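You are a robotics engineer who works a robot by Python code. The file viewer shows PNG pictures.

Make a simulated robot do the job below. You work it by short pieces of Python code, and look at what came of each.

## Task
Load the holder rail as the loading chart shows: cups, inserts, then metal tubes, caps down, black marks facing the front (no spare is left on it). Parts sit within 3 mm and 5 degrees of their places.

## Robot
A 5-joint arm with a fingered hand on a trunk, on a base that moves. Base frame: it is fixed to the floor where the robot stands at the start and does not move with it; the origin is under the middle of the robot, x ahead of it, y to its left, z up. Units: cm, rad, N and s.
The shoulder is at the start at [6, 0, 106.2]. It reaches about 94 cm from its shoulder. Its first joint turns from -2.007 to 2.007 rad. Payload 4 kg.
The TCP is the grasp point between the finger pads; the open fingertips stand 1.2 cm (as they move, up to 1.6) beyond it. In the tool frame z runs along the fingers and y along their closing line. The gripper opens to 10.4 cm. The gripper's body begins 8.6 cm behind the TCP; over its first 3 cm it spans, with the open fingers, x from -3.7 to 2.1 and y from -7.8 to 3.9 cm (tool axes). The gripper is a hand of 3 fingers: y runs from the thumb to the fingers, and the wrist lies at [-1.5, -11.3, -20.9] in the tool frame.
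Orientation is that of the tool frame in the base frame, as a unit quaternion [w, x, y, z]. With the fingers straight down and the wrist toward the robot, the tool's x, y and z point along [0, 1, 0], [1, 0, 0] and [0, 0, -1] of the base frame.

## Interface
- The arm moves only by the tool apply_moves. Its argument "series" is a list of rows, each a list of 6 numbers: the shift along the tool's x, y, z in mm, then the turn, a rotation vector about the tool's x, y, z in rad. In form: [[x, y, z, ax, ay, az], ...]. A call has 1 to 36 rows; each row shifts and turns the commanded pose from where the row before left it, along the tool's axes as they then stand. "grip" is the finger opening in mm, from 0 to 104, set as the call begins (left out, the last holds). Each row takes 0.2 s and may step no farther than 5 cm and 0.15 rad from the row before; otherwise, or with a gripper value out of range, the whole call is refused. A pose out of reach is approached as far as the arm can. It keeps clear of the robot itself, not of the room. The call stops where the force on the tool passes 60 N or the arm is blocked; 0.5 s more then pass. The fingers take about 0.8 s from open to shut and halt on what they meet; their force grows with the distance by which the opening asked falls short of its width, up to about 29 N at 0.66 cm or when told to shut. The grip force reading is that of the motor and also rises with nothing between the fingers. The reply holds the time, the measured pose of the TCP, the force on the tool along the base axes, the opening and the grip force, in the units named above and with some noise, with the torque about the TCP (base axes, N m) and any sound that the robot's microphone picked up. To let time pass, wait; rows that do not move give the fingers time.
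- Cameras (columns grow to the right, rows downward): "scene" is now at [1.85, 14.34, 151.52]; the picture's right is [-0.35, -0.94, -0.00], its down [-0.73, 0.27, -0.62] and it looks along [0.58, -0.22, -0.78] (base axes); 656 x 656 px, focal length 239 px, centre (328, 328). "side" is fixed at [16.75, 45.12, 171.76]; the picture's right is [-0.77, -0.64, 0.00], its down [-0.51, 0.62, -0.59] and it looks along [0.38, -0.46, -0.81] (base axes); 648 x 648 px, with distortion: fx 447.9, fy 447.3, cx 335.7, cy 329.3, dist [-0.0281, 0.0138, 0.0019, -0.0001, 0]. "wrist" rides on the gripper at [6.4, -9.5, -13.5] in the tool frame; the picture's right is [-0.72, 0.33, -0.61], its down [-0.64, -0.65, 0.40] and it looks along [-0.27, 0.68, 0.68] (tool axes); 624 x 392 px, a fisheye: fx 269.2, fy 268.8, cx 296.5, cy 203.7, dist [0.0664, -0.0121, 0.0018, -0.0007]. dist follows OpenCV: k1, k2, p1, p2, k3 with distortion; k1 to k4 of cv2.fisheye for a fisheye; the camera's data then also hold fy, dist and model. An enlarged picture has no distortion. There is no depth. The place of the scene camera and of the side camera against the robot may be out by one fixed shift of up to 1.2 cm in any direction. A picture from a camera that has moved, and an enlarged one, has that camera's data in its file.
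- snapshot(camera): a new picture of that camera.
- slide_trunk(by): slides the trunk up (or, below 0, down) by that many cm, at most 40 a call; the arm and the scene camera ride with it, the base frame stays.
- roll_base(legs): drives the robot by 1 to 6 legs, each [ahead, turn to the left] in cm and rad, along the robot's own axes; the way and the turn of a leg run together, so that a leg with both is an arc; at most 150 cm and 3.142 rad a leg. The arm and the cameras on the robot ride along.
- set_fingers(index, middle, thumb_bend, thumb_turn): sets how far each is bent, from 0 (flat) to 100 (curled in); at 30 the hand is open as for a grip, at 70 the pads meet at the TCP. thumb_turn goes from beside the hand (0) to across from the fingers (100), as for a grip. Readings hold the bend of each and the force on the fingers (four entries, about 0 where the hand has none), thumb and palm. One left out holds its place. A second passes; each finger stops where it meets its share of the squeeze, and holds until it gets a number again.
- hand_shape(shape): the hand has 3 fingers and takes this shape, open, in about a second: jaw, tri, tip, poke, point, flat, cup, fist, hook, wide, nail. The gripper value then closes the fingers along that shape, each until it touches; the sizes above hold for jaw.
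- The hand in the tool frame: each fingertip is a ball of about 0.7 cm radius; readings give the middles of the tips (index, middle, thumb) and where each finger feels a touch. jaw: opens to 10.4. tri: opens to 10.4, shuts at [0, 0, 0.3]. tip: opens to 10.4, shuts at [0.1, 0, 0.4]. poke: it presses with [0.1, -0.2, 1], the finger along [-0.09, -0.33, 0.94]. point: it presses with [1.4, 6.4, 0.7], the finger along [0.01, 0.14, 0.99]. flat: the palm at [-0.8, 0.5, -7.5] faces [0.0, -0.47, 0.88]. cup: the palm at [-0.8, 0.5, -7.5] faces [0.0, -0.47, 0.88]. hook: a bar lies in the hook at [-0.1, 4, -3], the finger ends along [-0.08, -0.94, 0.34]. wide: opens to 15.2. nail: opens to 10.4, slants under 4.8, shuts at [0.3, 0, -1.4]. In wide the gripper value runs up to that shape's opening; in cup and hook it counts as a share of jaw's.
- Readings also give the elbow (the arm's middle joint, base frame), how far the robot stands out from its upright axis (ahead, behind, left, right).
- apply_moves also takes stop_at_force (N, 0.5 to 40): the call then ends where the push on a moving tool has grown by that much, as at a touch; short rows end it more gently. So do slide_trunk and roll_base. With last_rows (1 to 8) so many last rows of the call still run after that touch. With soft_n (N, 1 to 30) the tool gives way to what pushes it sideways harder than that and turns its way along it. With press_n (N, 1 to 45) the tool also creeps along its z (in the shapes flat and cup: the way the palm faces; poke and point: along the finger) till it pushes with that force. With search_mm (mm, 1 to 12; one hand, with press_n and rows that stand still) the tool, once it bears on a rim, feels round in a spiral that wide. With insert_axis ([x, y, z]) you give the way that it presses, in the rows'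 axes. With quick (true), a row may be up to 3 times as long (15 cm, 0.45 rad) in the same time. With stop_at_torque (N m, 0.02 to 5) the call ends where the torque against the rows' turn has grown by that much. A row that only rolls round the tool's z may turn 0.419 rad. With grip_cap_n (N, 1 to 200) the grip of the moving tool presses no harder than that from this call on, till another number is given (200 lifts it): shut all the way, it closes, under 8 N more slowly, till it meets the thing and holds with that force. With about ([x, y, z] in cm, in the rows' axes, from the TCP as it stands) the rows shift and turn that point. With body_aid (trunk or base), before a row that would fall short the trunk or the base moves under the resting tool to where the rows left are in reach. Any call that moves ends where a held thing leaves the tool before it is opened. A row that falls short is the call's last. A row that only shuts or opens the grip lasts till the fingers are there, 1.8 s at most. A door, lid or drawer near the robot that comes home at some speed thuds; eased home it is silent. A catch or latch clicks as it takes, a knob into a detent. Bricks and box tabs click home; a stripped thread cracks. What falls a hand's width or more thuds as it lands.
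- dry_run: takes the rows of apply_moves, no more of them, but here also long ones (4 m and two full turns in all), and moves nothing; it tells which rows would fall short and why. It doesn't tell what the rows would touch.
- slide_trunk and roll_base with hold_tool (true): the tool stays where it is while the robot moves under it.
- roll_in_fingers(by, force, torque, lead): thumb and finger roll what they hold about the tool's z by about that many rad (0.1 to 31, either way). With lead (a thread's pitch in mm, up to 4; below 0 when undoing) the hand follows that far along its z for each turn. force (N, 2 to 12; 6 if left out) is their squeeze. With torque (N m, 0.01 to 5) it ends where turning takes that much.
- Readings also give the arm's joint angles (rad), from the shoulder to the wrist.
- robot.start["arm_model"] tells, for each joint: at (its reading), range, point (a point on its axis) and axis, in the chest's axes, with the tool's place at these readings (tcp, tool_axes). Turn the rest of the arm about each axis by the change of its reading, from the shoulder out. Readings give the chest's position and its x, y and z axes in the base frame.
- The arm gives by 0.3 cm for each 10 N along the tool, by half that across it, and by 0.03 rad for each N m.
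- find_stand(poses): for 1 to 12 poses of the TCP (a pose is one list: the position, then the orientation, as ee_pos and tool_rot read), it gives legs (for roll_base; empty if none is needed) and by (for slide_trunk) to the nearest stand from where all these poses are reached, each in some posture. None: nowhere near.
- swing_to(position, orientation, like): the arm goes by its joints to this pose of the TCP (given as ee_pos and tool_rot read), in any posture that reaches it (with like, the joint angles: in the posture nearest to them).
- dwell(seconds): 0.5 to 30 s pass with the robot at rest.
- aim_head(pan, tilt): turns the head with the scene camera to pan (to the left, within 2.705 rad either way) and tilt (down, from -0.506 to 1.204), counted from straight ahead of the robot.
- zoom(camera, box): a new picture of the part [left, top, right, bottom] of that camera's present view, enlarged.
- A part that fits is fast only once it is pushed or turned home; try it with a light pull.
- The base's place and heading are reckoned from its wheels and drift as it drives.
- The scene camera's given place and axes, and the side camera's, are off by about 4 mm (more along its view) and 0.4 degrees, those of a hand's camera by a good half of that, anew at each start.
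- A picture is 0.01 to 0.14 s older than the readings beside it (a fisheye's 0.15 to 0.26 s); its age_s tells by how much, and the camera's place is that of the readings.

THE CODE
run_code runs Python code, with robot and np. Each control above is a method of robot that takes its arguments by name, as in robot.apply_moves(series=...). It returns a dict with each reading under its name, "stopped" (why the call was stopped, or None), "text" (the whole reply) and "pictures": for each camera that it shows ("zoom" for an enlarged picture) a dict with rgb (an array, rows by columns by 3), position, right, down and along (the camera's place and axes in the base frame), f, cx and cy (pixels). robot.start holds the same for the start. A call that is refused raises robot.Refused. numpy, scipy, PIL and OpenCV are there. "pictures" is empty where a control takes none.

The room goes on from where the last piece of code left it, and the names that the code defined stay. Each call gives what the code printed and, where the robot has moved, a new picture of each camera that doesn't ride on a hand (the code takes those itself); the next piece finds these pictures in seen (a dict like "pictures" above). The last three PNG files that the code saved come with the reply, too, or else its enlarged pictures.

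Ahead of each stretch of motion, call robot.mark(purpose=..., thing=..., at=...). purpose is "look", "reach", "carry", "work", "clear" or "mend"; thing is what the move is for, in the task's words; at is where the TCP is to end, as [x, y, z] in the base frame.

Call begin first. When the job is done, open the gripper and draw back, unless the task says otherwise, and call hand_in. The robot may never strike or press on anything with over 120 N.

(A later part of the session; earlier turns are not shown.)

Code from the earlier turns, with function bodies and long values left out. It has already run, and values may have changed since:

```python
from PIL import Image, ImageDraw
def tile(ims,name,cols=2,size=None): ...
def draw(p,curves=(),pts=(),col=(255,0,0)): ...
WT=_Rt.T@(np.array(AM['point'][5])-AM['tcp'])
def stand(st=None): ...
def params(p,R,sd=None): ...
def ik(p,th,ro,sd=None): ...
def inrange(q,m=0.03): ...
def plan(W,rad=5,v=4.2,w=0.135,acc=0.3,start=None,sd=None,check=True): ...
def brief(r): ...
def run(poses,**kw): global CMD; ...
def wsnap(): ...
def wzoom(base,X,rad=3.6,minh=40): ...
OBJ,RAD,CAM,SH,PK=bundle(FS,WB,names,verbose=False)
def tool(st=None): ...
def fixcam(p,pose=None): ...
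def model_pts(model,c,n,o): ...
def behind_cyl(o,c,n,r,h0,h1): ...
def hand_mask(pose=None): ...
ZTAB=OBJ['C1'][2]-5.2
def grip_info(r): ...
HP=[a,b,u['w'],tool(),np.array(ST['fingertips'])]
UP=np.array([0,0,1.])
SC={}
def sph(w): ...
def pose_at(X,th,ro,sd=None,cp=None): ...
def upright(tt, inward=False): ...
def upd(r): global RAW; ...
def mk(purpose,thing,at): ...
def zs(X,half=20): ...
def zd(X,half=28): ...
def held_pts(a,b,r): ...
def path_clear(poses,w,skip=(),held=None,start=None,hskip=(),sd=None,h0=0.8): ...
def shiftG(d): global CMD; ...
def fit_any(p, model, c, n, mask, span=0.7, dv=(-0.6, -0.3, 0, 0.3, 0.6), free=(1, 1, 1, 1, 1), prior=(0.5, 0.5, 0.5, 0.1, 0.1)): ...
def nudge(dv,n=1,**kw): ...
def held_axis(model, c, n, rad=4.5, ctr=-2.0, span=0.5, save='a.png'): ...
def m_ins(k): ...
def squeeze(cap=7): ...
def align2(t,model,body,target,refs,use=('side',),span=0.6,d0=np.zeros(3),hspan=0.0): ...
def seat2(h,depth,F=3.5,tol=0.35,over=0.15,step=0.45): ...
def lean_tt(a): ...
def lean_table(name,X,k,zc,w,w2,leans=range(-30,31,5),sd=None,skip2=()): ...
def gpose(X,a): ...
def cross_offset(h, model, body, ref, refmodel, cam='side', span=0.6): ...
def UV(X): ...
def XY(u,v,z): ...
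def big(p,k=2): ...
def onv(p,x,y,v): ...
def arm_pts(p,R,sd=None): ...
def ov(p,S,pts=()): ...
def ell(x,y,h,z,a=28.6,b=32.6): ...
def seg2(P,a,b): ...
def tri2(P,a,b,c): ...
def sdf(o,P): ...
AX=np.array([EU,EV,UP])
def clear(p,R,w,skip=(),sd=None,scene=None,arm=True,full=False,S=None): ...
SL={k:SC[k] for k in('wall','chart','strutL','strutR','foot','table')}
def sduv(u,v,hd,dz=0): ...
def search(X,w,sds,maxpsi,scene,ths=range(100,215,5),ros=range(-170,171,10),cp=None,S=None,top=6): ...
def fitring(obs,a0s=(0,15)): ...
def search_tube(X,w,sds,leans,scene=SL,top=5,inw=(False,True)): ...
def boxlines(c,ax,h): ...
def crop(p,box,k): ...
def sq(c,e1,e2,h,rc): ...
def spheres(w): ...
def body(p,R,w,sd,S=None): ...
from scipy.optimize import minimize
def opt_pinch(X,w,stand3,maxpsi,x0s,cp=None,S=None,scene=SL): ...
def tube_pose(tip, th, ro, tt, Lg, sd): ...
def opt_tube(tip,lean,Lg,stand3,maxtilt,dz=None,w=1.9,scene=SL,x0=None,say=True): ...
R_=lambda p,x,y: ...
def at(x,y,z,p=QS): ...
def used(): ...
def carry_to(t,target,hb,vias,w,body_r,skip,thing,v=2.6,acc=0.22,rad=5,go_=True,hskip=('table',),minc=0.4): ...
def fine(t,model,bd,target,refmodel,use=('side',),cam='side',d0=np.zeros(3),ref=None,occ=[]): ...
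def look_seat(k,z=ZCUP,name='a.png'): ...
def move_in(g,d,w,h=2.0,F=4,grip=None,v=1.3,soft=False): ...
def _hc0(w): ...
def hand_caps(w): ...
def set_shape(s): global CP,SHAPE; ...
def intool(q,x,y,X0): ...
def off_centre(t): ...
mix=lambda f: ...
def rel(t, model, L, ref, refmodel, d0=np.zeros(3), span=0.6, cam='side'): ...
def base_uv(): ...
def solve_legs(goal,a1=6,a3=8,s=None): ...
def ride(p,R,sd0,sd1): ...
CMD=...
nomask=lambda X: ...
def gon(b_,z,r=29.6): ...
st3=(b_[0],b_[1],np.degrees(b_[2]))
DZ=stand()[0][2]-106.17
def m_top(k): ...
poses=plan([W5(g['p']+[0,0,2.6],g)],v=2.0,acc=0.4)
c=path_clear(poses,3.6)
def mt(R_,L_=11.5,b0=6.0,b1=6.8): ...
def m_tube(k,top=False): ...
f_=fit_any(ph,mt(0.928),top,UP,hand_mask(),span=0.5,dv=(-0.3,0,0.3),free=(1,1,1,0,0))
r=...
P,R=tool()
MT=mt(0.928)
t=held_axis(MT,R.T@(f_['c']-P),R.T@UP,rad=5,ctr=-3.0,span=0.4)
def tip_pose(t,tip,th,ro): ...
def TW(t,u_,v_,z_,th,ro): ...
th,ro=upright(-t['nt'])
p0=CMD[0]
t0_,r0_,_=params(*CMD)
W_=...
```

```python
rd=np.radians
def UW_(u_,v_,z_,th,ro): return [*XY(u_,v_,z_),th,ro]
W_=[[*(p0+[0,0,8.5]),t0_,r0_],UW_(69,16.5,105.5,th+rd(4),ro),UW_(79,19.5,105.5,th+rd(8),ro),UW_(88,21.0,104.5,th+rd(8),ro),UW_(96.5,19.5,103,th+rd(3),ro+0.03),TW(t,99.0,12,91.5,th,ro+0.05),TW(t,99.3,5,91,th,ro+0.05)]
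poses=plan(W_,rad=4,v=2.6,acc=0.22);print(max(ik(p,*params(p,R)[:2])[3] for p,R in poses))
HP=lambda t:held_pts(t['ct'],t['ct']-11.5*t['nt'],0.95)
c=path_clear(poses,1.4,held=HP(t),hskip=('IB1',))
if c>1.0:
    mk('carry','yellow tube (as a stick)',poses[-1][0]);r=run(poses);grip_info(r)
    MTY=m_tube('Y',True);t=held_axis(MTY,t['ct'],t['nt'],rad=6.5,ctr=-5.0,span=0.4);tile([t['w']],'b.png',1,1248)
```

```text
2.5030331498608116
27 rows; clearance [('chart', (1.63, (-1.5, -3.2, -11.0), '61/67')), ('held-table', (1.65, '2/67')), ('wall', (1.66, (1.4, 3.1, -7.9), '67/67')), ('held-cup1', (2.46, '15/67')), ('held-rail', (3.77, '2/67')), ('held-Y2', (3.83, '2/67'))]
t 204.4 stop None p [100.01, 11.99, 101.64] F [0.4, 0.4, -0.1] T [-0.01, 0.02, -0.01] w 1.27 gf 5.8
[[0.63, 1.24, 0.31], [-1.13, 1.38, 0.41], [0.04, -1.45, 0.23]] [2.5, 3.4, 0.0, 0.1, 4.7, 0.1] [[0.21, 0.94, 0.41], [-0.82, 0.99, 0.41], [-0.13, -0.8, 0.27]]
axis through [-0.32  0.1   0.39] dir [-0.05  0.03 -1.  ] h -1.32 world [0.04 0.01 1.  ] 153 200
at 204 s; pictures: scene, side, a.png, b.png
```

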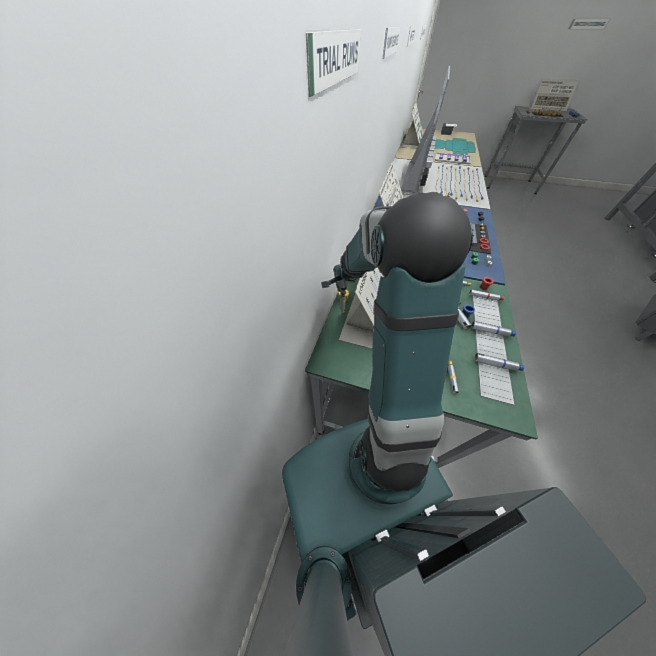

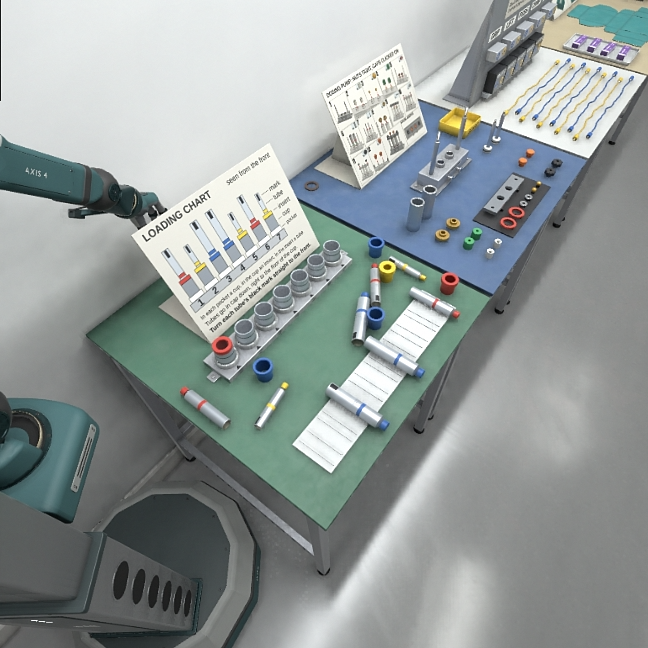

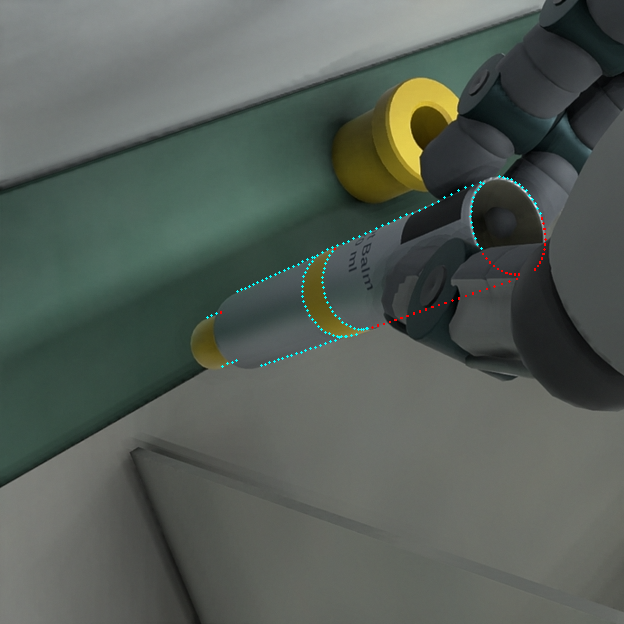

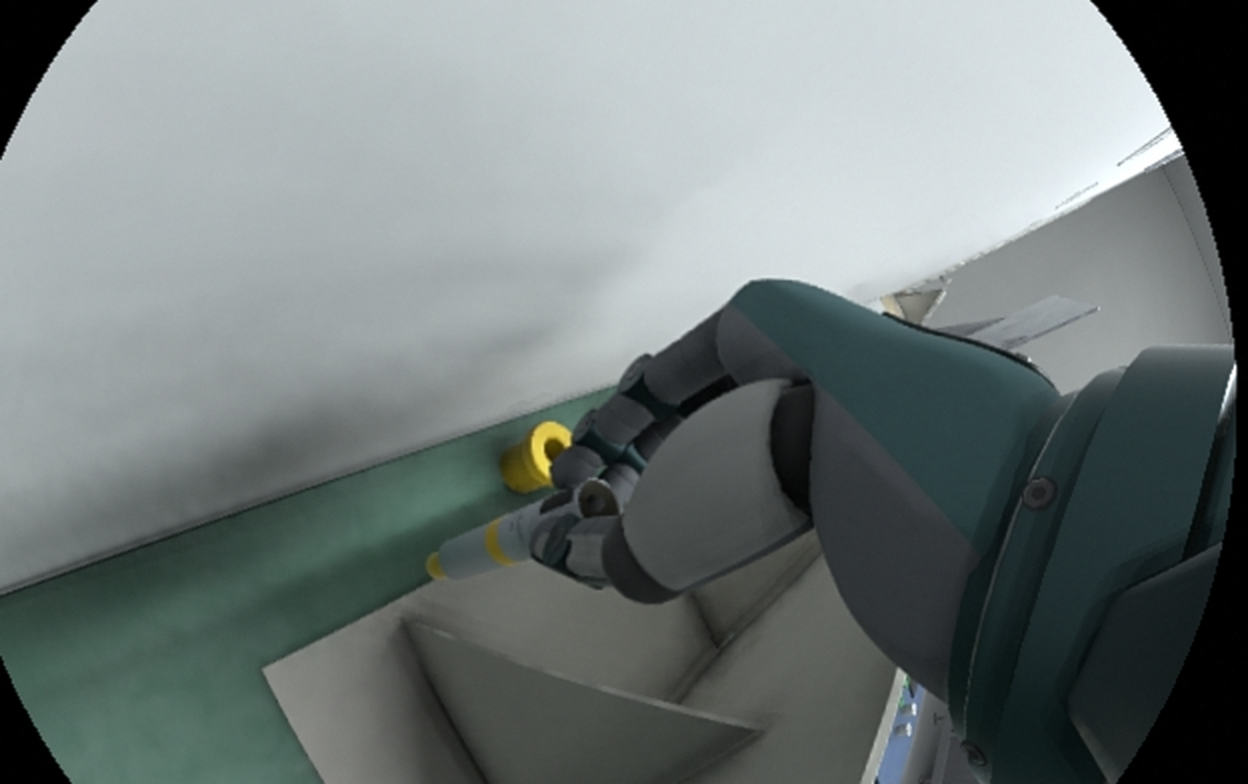

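```python
def scene_off(ks=(5,7)):
    pass
def slot_look(t,X,span=0.6,name='a.png',show=True):
    w=fixcam(wsnap());P,R=tool();hm_=hand_mask();cc=P+R@t['ct'];nn=R@t['nt']
    ph=fixcam(wzoom(w,cc-5.5*nn,6.2));dep=88.3-(cc-11.5*nn)[2]
    inb=(lambda Q:Q[:,2]<88.5) if dep>-0.3 and np.linalg.norm((cc-11.5*nn-X)[:2])<1.2 else nomask
    u=fit_any(ph,MTY,cc,nn,lambda Q:hm_(Q)|inb(Q),span=0.3,dv=(-0.25,0,0.25))
    q=fixcam(wzoom(w,X-[0,0,1.6],3.6));mb=behind_cyl(q['position'],u['c'],u['n'],1.03,-11.6+max(0,dep),0.1)
    v=fit_any(q,m_ins('Y'),X,UP,lambda Q:hm_(Q)|mb(Q),span=span,dv=(-0.4,0,0.4),free=(1,1,1,0,0) if inb is nomask else (1,1,1,1,1))
    tip=u['c']-11.5*u['n'];print('stick in hand',(R.T@(u['c']-P)).round(2),(R.T@u['n']).round(3),u['good'],'| uv axis',UV(u['n']).round(3),'tip',UV(tip),'| insert',UV(v['c']),UV(v['n']).round(2),v['good'],'| insert - tip',UV(v['c']-tip))
    qs=zs(0.5*(tip+v['c'])+[0,0,2],26)
    if show: tile(u['ims']+v['ims']+[draw(qs,[model_pts(MTY,u['c'],u['n'],qs['position'])[0],model_pts(m_ins('Y'),v['c'],v['n'],qs['position'])[0]])],name,3,620)
    return dict(ct=R.T@(u['c']-P),nt=R.T@u['n'],c=u['c'],n=u['n'],tip=tip,X=v['c'],Xn=v['n'],w=w,qs=qs)
s=slot_look(t,OBJ['YA']);w=s['w'];print('camera',UV(w['position']))
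qe=fixcam(wzoom(w,XY(104.6,6,ZTAB),4));qg=fixcam(robot.zoom(camera='wrist',box=[510,50,600,140])['pictures']['zoom']);qh=zs(tool()[0]+[0,0,12],45)
tile([draw(qe,[np.linspace(XY(104.6,0,ZTAB),XY(104.6,12,ZTAB),30)]),qg,qh],'b.png',3,620)
```

```text
stick in hand [-0.39  0.14 -0.92] [-0.05  0.03 -1.  ] 154 | uv axis [0.04 0.   1.  ] tip [98.48  4.8  91.1 ] | insert [101.26  -8.3   88.39] [0. 0. 1.] 162 | insert - tip [  2.79 -13.1   -2.7 ]
camera [100.83  17.16 114.48]
at 204 s; pictures: a.png, b.png
```

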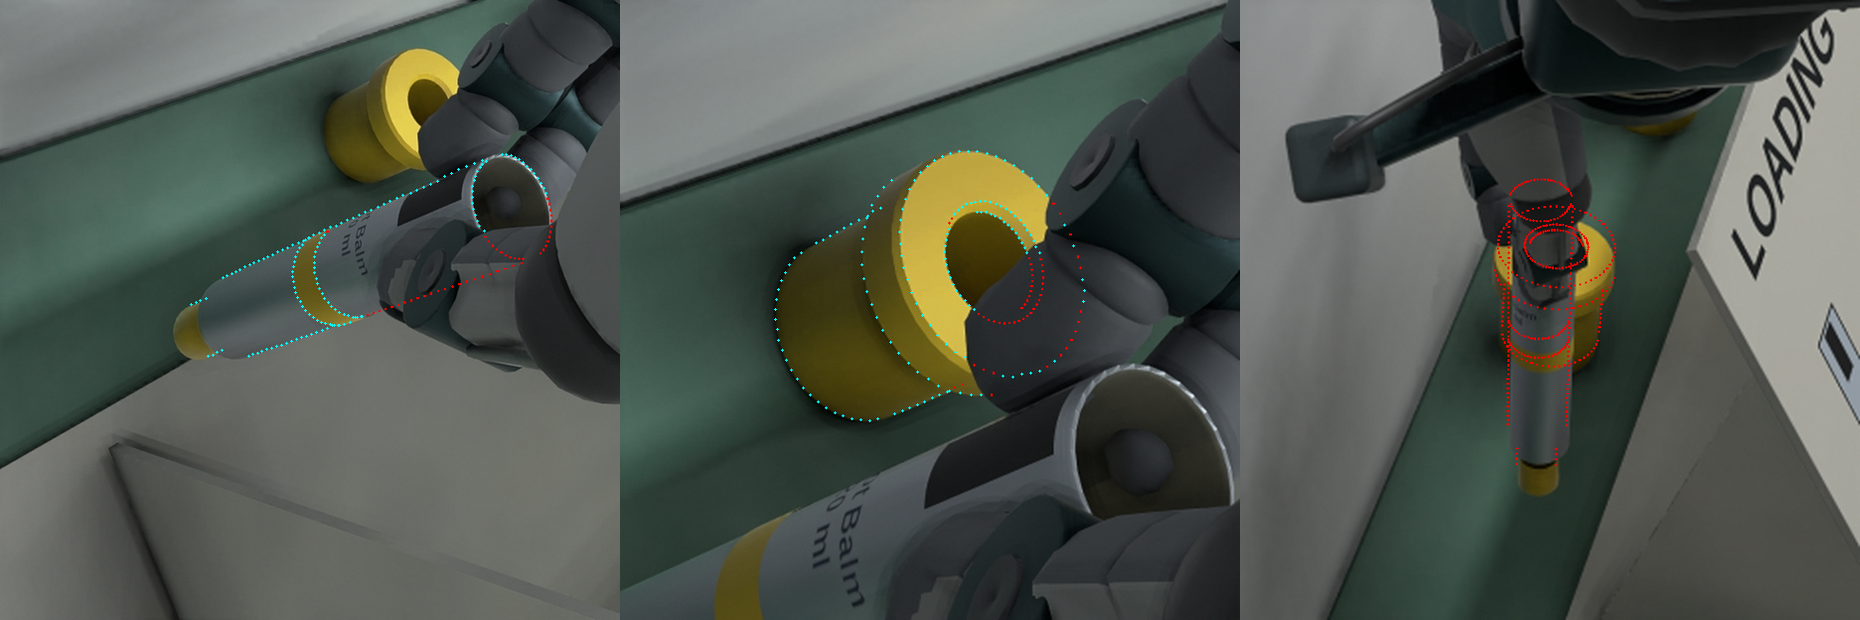

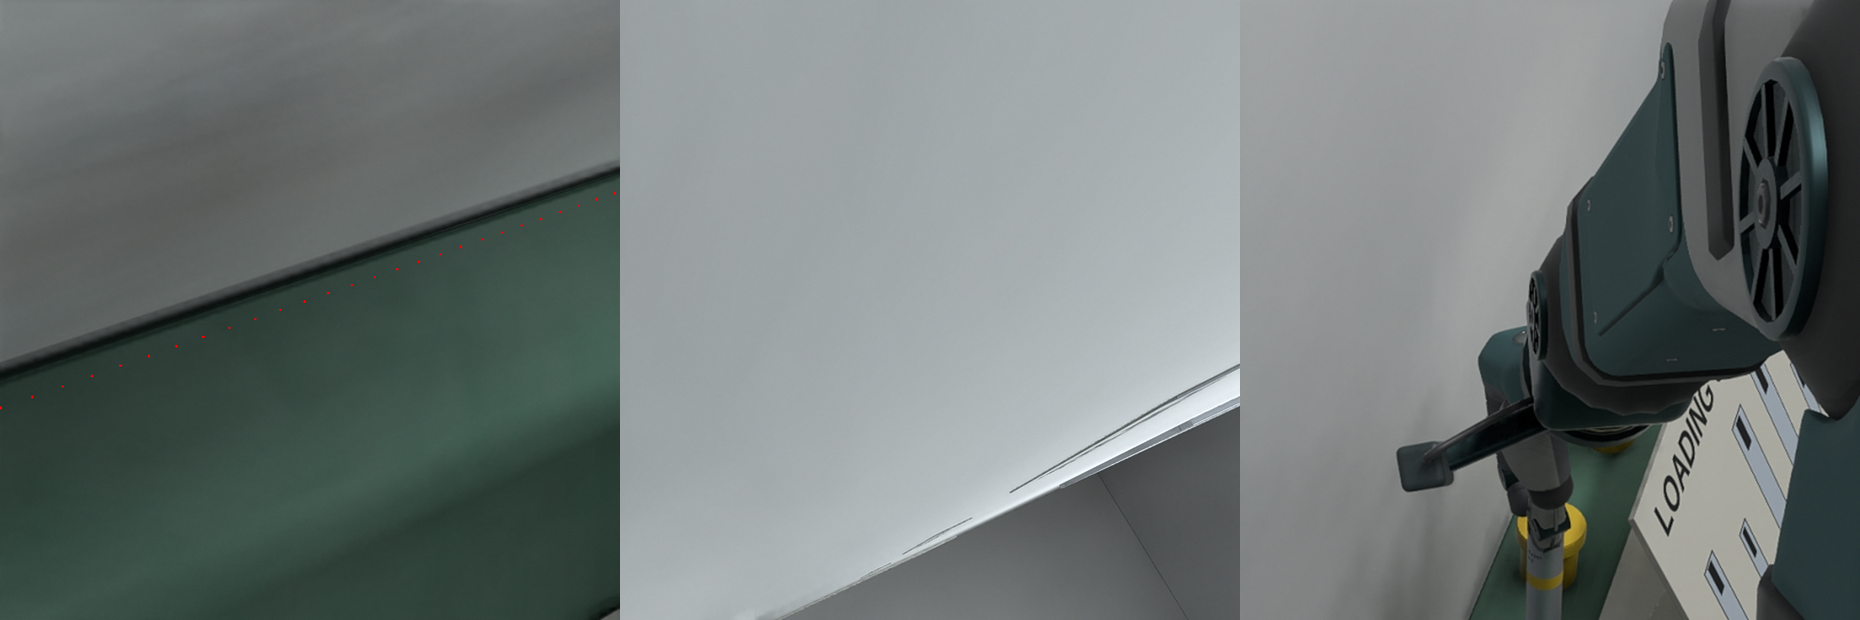

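```python
def best_pose(t,tip,maxtilt=4,x0=None,bias=0.0,cap=1.6):
    th0,ro0=upright(-t['nt']) if x0 is None else x0
    def f(x,out=False):
        th,ro=np.radians(x);p,R=tip_pose(t,tip,th,ro);tilt=np.degrees(np.arccos(min(1,(R@t['nt'])[2])))
        if not inrange(ik(p,th,ro),0.05): return None if out else 20+0.1*np.linalg.norm(p+R@WT-stand()[0])
        cw=clear(p,R,1.3,scene={'wall':SC['wall']});cc=clear(p,R,1.3,scene={k:SC[k] for k in('chart','strutL','strutR')})
        if out: return dict(p=p,R=R,th=th,ro=ro,tilt=tilt,wall=cw,chart=cc,n=UV(R@t['nt']))
        return -min(cw[0]+bias,cc[0],cap)+0.5*max(0,tilt-maxtilt)+0.015*tilt
    x0=np.degrees([th0,ro0]);s=minimize(f,x0,method='Nelder-Mead',options=dict(initial_simplex=np.vstack([x0,x0+np.diag([-2.5,2.5])]),maxfev=90));return f(s.x,True)
def show_bp(tip,b): print(UV(tip).round(1),np.degrees([b['th'],b['ro']]).round(1),'tilt',round(b['tilt'],1),b['n'].round(2),b['wall'],b['chart'])
t=s;UW=105.15;SC['wall']=('box',XY(UW+10,0,100),AX,np.array([10,300,200.]));SL['wall']=SC['wall']
ua,va,_=UV(OBJ['YA'])
for tip in(XY(ua,va,89.2),XY(ua,va,87.5),XY(ua,va,86.1),XY(100.5,-5,86.1),XY(100.2,-1,86.1),XY(100,4,86.1),XY(100,8,86.1),XY(99.8,12,86.1),XY(99,16,86.1),XY(97,21,86.1)):
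    show_bp(tip,best_pose(t,tip))
```

```text
[101.   -8.1  89.2] [137.9  -1.9] tilt 4.0 [-0.05  0.05  1.  ] (0.97, 'wall', (7.0, -9.5, -14.2)) (1.65, 'chart', (-2.9, -7.8, -13.2))
[101.   -8.1  87.5] [139.   -2.9] tilt 2.7 [-0.04  0.03  1.  ] (0.77, 'wall', (7.0, -9.5, -14.2)) (0.8, 'chart', (-3.6, -9.2, -14.7))
[101.   -8.1  86.1] [141.1  -3.5] tilt 1.0 [-0.02 -0.    1.  ] (0.43, 'wall', (1.4, 3.1, -7.9)) (0.43, 'chart', (-3.6, -9.2, -14.7))
[100.5  -5.   86.1] [144.2  -3.5] tilt 2.9 [ 0.   -0.05  1.  ] (0.6, 'wall', (1.4, 3.1, -7.9)) (0.6, 'chart', (-3.6, -9.2, -14.7))
[100.2  -1.   86.1] [145.2  -4.1] tilt 3.9 [ 0.02 -0.06  1.  ] (0.59, 'wall', (1.4, 3.1, -7.9)) (0.59, 'chart', (-3.6, -9.2, -14.7))
[100.    4.   86.1] [145.2  -5.2] tilt 3.9 [ 0.03 -0.06  1.  ] (0.47, 'wall', (1.4, 3.1, -7.9)) (0.47, 'chart', (-3.6, -9.2, -14.7))
[100.    8.   86.1] [139.   -9.3] tilt 3.7 [0.02 0.06 1.  ] (0.47, 'wall', (1.4, 3.1, -7.9)) (0.47, 'chart', (-3.6, -7.1, -13.7))
[99.8 12.  86.1] [140.9  -2.8] tilt 1.4 [-0.02 -0.    1.  ] (1.6, 'wall', (1.1, 3.8, -3.2)) (1.78, 'chart', (-1.5, -4.5, -12.0))
[99.  16.  86.1] [141.4  -4.9] tilt 0.0 [ 0. -0.  1.] (1.91, 'wall', (1.4, 3.1, -7.9)) (4.08, 'chart', (-1.5, -3.2, -11.0))
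Traceback (most recent call last):
  File "code153", line 14, in <module>
    show_bp(tip,best_pose(t,tip))
    ~~~~~~~^^^^^^^^^^^^^^^^^^^^^^
  File "code153", line 10, in show_bp
    def show_bp(tip,b): print(UV(tip).round(1),np.degrees([b['th'],b['ro']]).round(1),'tilt',round(b['tilt'],1),b['n'].round(2),b['wall'],b['chart'])
                                                           ~^^^^^^
TypeError: 'NoneType' object is not subscriptable
at 204 s; pictures: none, as the robot has not moved
```

```python
def tips_path(t,items,v=1.3,acc=0.4,rad=2):
    bias=CMD[0]-tool()[0];tc,rc,_=params(*CMD);tm,rm,_=params(*tool())
    W_=[[*(tip_pose(t,tip,th,ro)[0]+bias),th+tc-tm,ro+rc-rm] for tip,th,ro in items]
    poses=plan(W_,rad=rad,v=v,acc=acc)
    path_clear([(p-bias,R) for p,R in poses],1.3,start=tool(),held=HP(t),hskip=('YA','YB','table'));return poses
Xa=s['X'];b=best_pose(t,Xa+[0,0,0.9],maxtilt=2.5);show_bp(Xa,b)
poses=tips_path(t,[(Xa+XY(-1.0,5,2.4),b['th'],b['ro']-0.02),(Xa+[0,0,0.9],b['th'],b['ro'])],v=1.5)
mk('reach','yellow insert behind the chart',poses[-1][0]);r=run(poses,stop_at_force=3);grip_info(r)
s=slot_look(t,Xa)
```

```text
[101.3  -8.3  88.4] [139.3  -2.9] tilt 2.5 [-0.03  0.03  1.  ] (0.54, 'wall', (7.0, -9.5, -14.2)) (2.26, 'chart', (-2.9, -7.8, -13.2))
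11 rows; clearance [('wall', (0.53, (1.4, 3.1, -7.9), '11/11')), ('chart', (1.76, (-1.5, -3.2, -11.0), '1/11')), ('held-wall', (2.94, '11/11')), ('held-strutL', (4.02, '2/11')), ('held-foot', (6.06, '11/11')), ('strutL', (6.27, (0.0, -2.3, -1.2), '1/11'))]
t 210.1 stop None p [102.93, -0.68, 99.91] F [0.1, 0.8, -0.3] T [0.01, 0.02, 0.0] w 1.09 gf 7.4
[[0.64, 1.16, 0.46], [-1.13, 1.38, 0.41], [0.0, -1.37, 0.38]] [2.4, 4.2, 0.0, 0.0, 5.9, 0.0] [[0.19, 0.85, 0.38], [-0.8, 0.98, 0.4], [-0.09, -0.73, 0.25]]
stick in hand [-0.31  0.13 -0.95] [-0.    0.03 -1.  ] 150 | uv axis [0.02 0.05 1.  ] tip [100.73  -8.51  89.46] | insert [101.43  -8.46  88.54] [0. 0. 1.] 148 | insert - tip [ 0.7   0.05 -0.92]
at 210 s; pictures: scene, side, a.png
```

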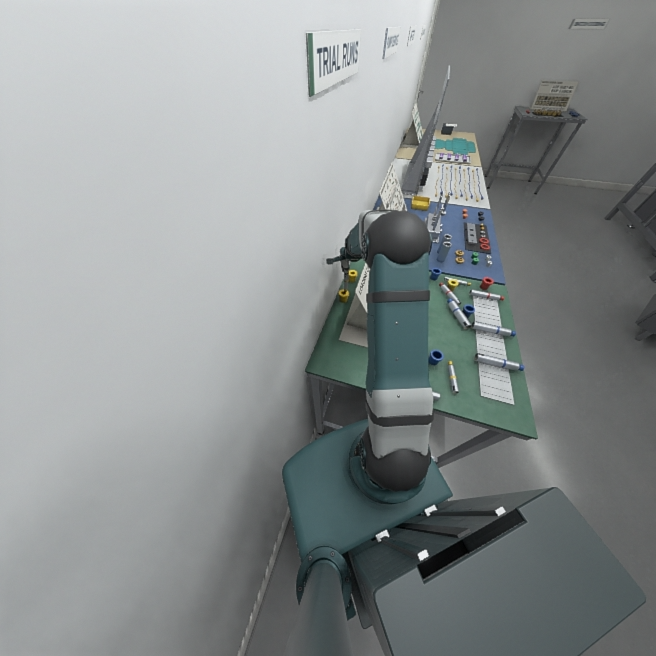

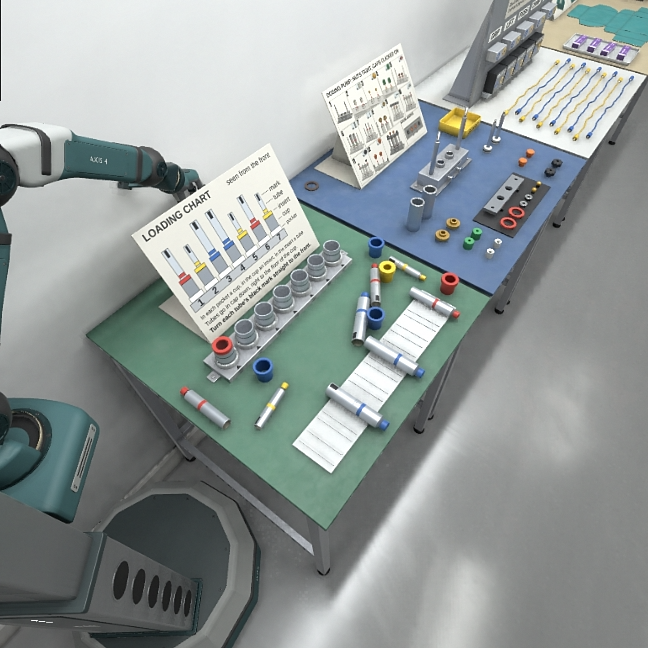

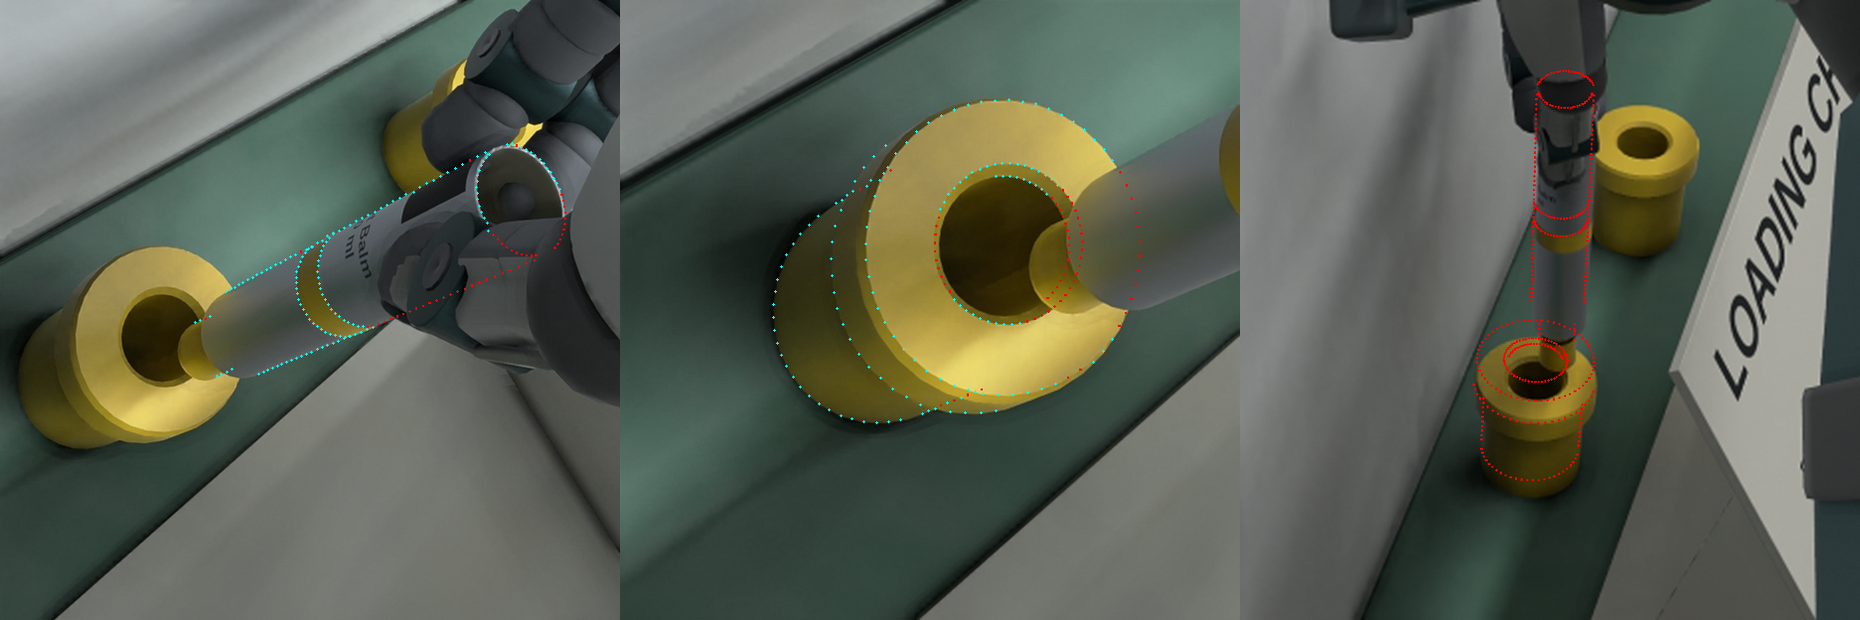

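```python
t=s;d_=s['X']-OBJ['YA'];print('arm frame offset',UV(d_))
for mtl in(3,6):
  for tip in(XY(ua,va,89.0),XY(ua,va,87.5),XY(ua,va,86.2),XY(100.5,-5,86.2),XY(100.2,-1,86.2),XY(100,4,86.2),XY(100,8,86.2),XY(99.8,12,86.2)):
    show_bp(tip,best_pose(t,tip,mtl))
P,R=tool();print('now',clear(P-d_,R,1.3,scene=SL,full=True)[:2])
qh=zs(P+[0,0,10],40);B=body(P+[0.06,0.46,0]-d_,R,1.3,stand());qd=zd(P+[0,0,12],50)
Image.fromarray(np.hstack([big(qh,1)[:648,:648],qd['rgb']])).resize((1800,900)).save('a.png')
```

```text
arm frame offset [ 0.38 -0.32  0.24]
[101.   -8.1  89. ] [138.8   2.3] tilt 3.0 [-0.04  0.03  1.  ] (0.68, 'wall', (7.3, -10.1, -14.8)) (1.52, 'chart', (-2.9, -7.8, -13.2))
[101.   -8.1  87.5] [138.9   1.2] tilt 2.6 [-0.03  0.03  1.  ] (0.6, 'wall', (7.3, -10.1, -14.8)) (0.6, 'chart', (-3.6, -9.2, -14.7))
[101.   -8.1  86.2] [139.6  -1.9] tilt 2.0 [0.01 0.03 1.  ] (0.34, 'wall', (7.0, -9.5, -14.2)) (0.34, 'chart', (-3.6, -9.2, -14.7))
[100.5  -5.   86.2] [142.7  -2.2] tilt 1.9 [ 0.03 -0.01  1.  ] (0.51, 'wall', (7.0, -9.5, -14.2)) (0.51, 'chart', (-3.6, -9.2, -14.7))
[100.2  -1.   86.2] [143.7  -3.1] tilt 3.0 [ 0.05 -0.03  1.  ] (0.49, 'wall', (1.4, 3.1, -7.9)) (0.49, 'chart', (-3.6, -9.2, -14.7))
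[100.    4.   86.2] [143.8  -3. ] tilt 3.0 [ 0.05 -0.03  1.  ] (0.62, 'wall', (1.4, 3.1, -7.9)) (0.22, 'chart', (-3.6, -9.2, -14.7))
[100.    8.   86.2] [143.3  -3.6] tilt 2.9 [ 0.05 -0.01  1.  ] (0.51, 'wall', (1.4, 3.1, -7.9)) (0.51, 'chart', (-3.6, -7.1, -13.7))
[99.8 12.  86.2] [141.2   0.2] tilt 0.2 [-0. -0.  1.] (1.6, 'wall', (1.1, 3.8, -3.2)) (1.72, 'chart', (-1.5, -4.5, -12.0))
[101.   -8.1  89. ] [136.6   2.6] tilt 5.1 [-0.06  0.07  1.  ] (1.02, 'wall', (7.3, -10.1, -14.8)) (1.02, 'chart', (-2.9, -7.8, -13.2))
[101.   -8.1  87.5] [138.9   1.2] tilt 2.6 [-0.03  0.03  1.  ] (0.6, 'wall', (7.3, -10.1, -14.8)) (0.6, 'chart', (-3.6, -9.2, -14.7))
[101.   -8.1  86.2] [139.6  -1.9] tilt 2.0 [0.01 0.03 1.  ] (0.34, 'wall', (7.0, -9.5, -14.2)) (0.34, 'chart', (-3.6, -9.2, -14.7))
[100.5  -5.   86.2] [142.7  -2.2] tilt 1.9 [ 0.03 -0.01  1.  ] (0.51, 'wall', (7.0, -9.5, -14.2)) (0.5, 'chart', (-3.6, -9.2, -14.7))
[100.2  -1.   86.2] [145.2  -1.5] tilt 4.0 [ 0.04 -0.06  1.  ] (0.65, 'wall', (1.4, 3.1, -7.9)) (0.65, 'chart', (-3.6, -9.2, -14.7))
[100.    4.   86.2] [147.1  -0.6] tilt 5.8 [ 0.05 -0.09  0.99] (0.71, 'wall', (1.4, 3.1, -7.9)) (0.71, 'chart', (-3.6, -9.2, -14.7))
[100.    8.   86.2] [137.9  -7.4] tilt 5.8 [0.04 0.09 0.99] (0.53, 'wall', (1.1, 3.8, -3.2)) (0.53, 'chart', (-3.8, -6.3, -14.3))
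[99.8 12.  86.2] [141.2   0.2] tilt 0.2 [-0. -0.  1.] (1.6, 'wall', (1.1, 3.8, -3.2)) (1.72, 'chart', (-1.5, -4.5, -12.0))
now [(0.87, 'wall', (1.4, 3.1, -7.9)), (1.92, 'chart', (-2.9, -7.8, -13.2))]
at 210 s; pictures: a.png
```

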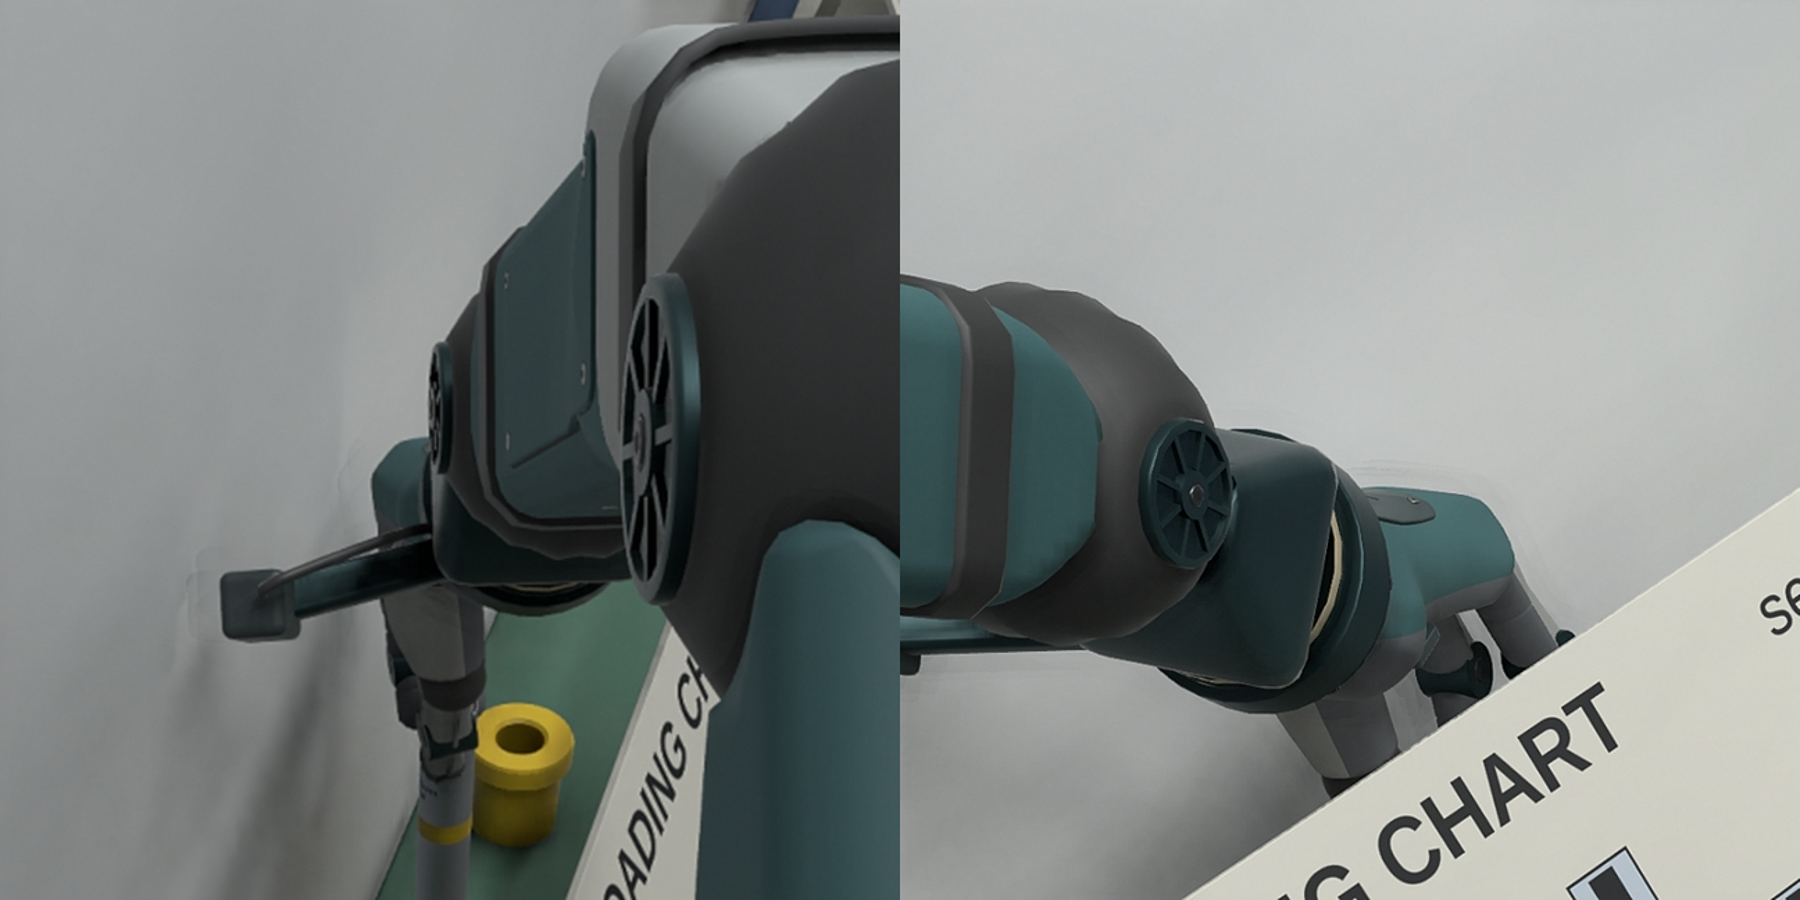

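```python
qc=zs(XY(92.9,13.3,110.3),12);edge=np.linspace(XY(92.9,13.3,110.3),XY(92.9,-28.5,110.3),200)
SO=np.array([0.06,0.46,0]);S_=sph(1.3);Sw=np.c_[P-d_+S_[:,:3]@R.T,S_[:,3]]
hous=Sw[(np.abs(S_[:,3]-1.3)<1e-6)|(np.abs(S_[:,3]-1.1)<1e-6)&(S_[:,2]<-10)|(S_[:,3]==4.0)|(S_[:,3]==2.8)]
a_=ov(dict(qd,rgb=draw(qd,[edge])),hous);kn=Sw[(S_[:,3]==0.5)|((S_[:,3]==0.95)&(S_[:,0]>0.9)&(S_[:,1]>0))]+[*SO,0]
tile([draw(qc,[edge+SO,np.linspace(XY(92.9,13.3,110.3),XY(90,13.3,105.1),30)+SO]),a_,ov(qh,kn)],'a.png',3,640)
```

```text
at 210 s; pictures: a.png
```

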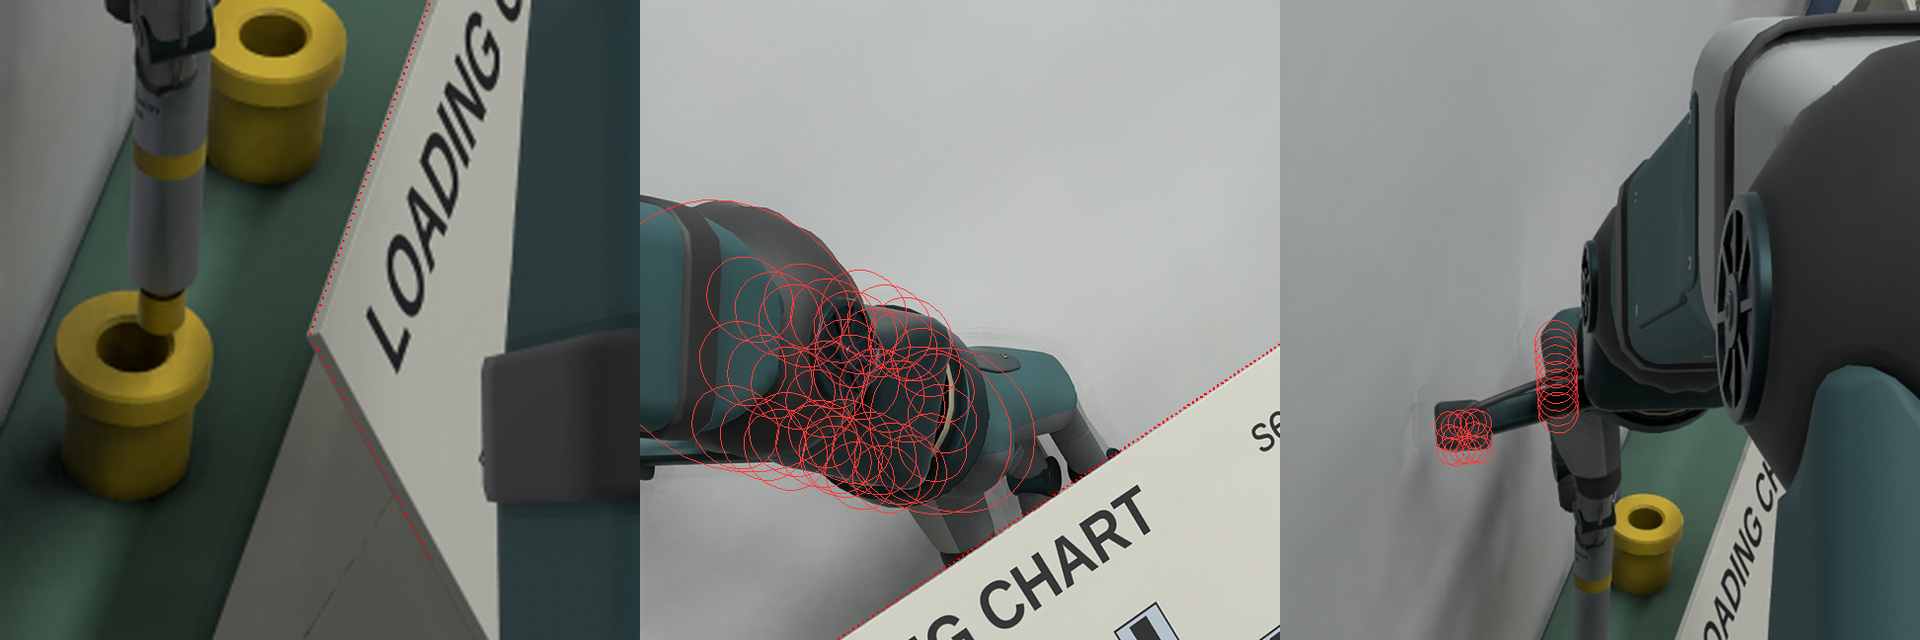

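```python
shiftG(-d_)
Xa=OBJ['YA'].copy();poses=tips_path(t,[(Xa+[0,0,0.6],rd(139.0),rd(1.5)),(Xa+[0,0,0.15],rd(139.0),rd(1.5))],v=0.45,acc=0.6,rad=0.2)
r=run(poses,stop_at_force=2);grip_info(r);s=slot_look(t,Xa)
```

```text
3 rows; clearance [('wall', (0.66, (7.3, -10.1, -14.8), '2/3')), ('chart', (1.26, (-3.6, -7.1, -13.7), '3/3')), ('strutL', (8.8, (-3.6, -9.2, -14.7), '3/3'))]
t 211.1 stop None p [103.2, -0.8, 99.16] F [-0.1, 0.3, -0.8] T [0.03, 0.01, -0.01] w 1.01 gf 6.8
[[0.64, 1.16, 0.46], [-1.13, 1.38, 0.41], [-0.02, -1.25, 0.35]] [2.3, 4.5, 0.0, 0.0, 5.9, 0.1] [[0.29, 0.78, 0.44], [-0.8, 1.03, 0.42], [-0.05, -0.81, 0.25]]
stick in hand [-0.32  0.14 -0.93] [-0.    0.03 -1.  ] 153 | uv axis [-0.03  0.03  1.  ] tip [101.06  -8.16  88.39] | insert [100.97  -7.87  88.24] [0.01 0.   1.  ] 142 | insert - tip [-0.09  0.3  -0.16]
at 211 s; pictures: scene, side, a.png
```

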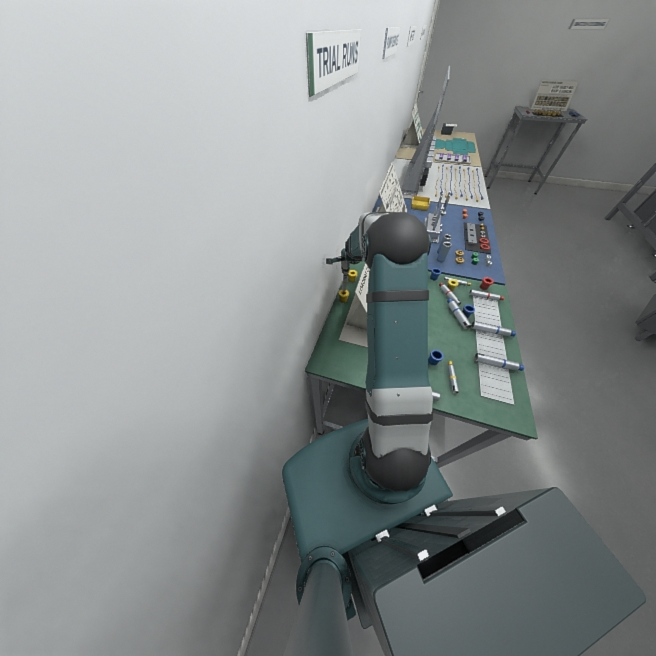

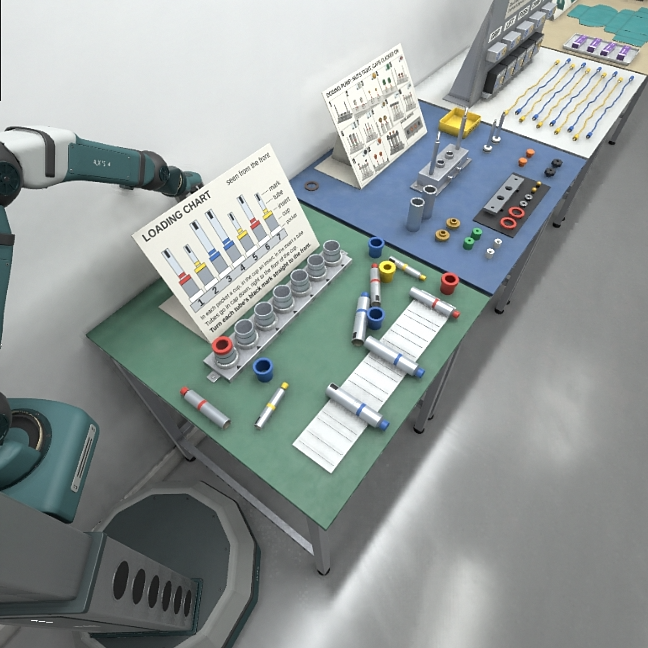

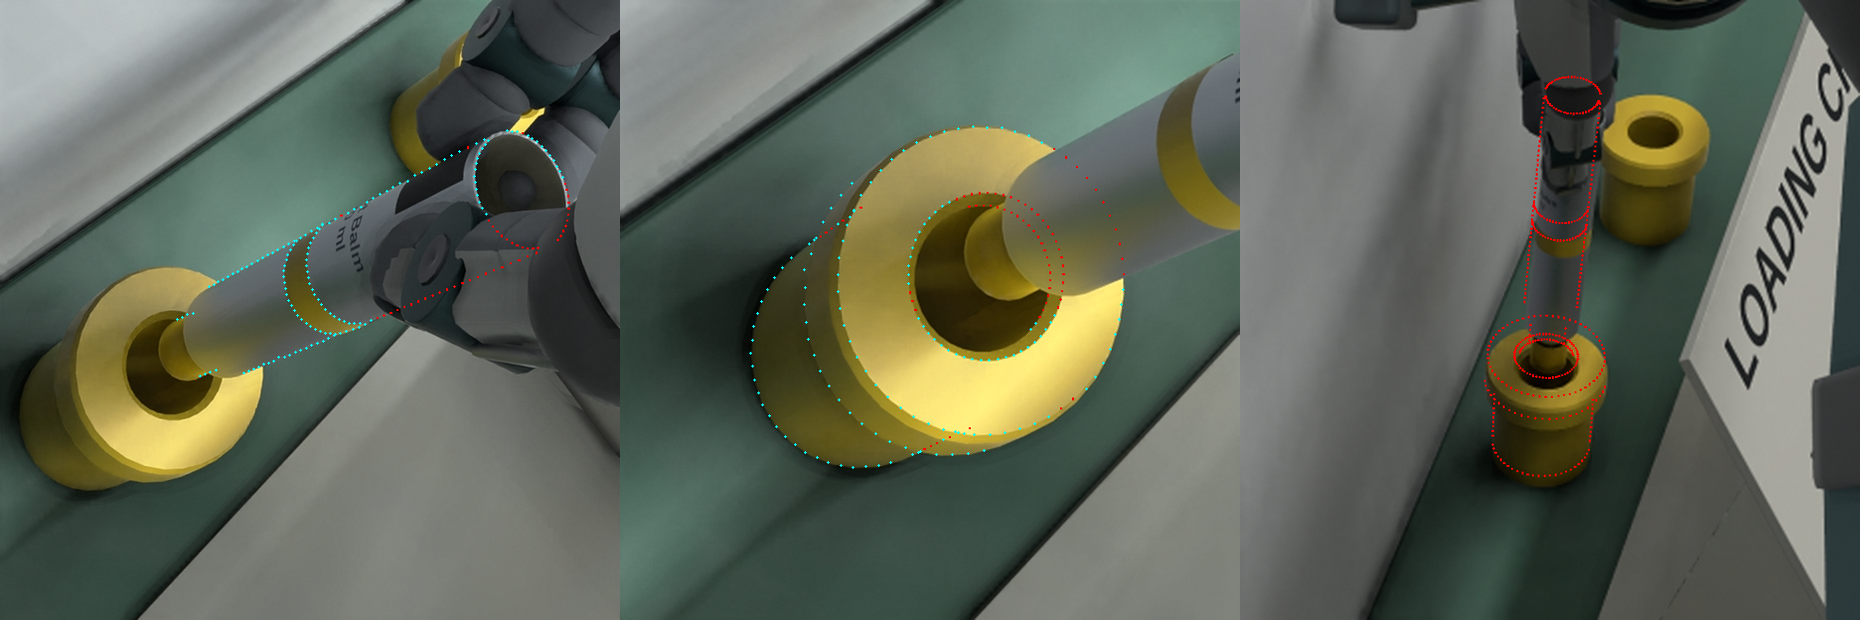

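```python
t=s;Xs=s['X']
poses=tips_path(t,[(Xs+[0,0,-0.2],rd(139.0),rd(1.3)),(Xs+[0,0,-1.0],rd(139.2),rd(0.8)),(Xs+[0,0,-1.95],rd(139.8),rd(-1.3))],v=0.4,acc=0.6,rad=0.2)
mk('work','yellow insert behind the chart',poses[-1][0]);r=run(poses,stop_at_force=2);grip_info(r);s=slot_look(t,Xs)
P,R=tool();Image.fromarray(zd(P+[0,0,13],36)['rgb']).save('b.png')
```

```text
7 rows; clearance [('chart', (0.21, (-3.6, -9.2, -14.7), '6/7')), ('wall', (0.48, (7.0, -9.5, -14.2), '7/7')), ('held-wall', (3.21, '6/7')), ('held-foot', (3.7, '7/7')), ('YA', (7.38, (0.0, -1.4, 0.3), '7/7')), ('strutL', (7.51, (-3.6, -9.2, -14.7), '7/7'))]
t 212.7 stop None p [103.38, -0.52, 97.07] F [-0.3, 0.4, 0.2] T [-0.01, 0.0, 0.02] w 1.19 gf 6.8
[[0.64, 1.16, 0.46], [-1.13, 1.38, 0.41], [-0.02, -1.25, 0.35]] [2.7, 4.4, 0.0, 0.0, 6.0, 0.1] [[0.15, 0.81, 0.39], [-0.71, 0.99, 0.36], [-0.18, -0.76, 0.32]]
stick in hand [-0.34  0.14 -0.97] [-0.    0.04 -1.  ] 143 | uv axis [0.   0.02 1.  ] tip [100.92  -7.8   86.42] | insert [100.93  -7.97  88.22] [0.01 0.01 1.  ] 133 | insert - tip [ 0.01 -0.17  1.8 ]
at 213 s; pictures: scene, side, a.png, b.png
```

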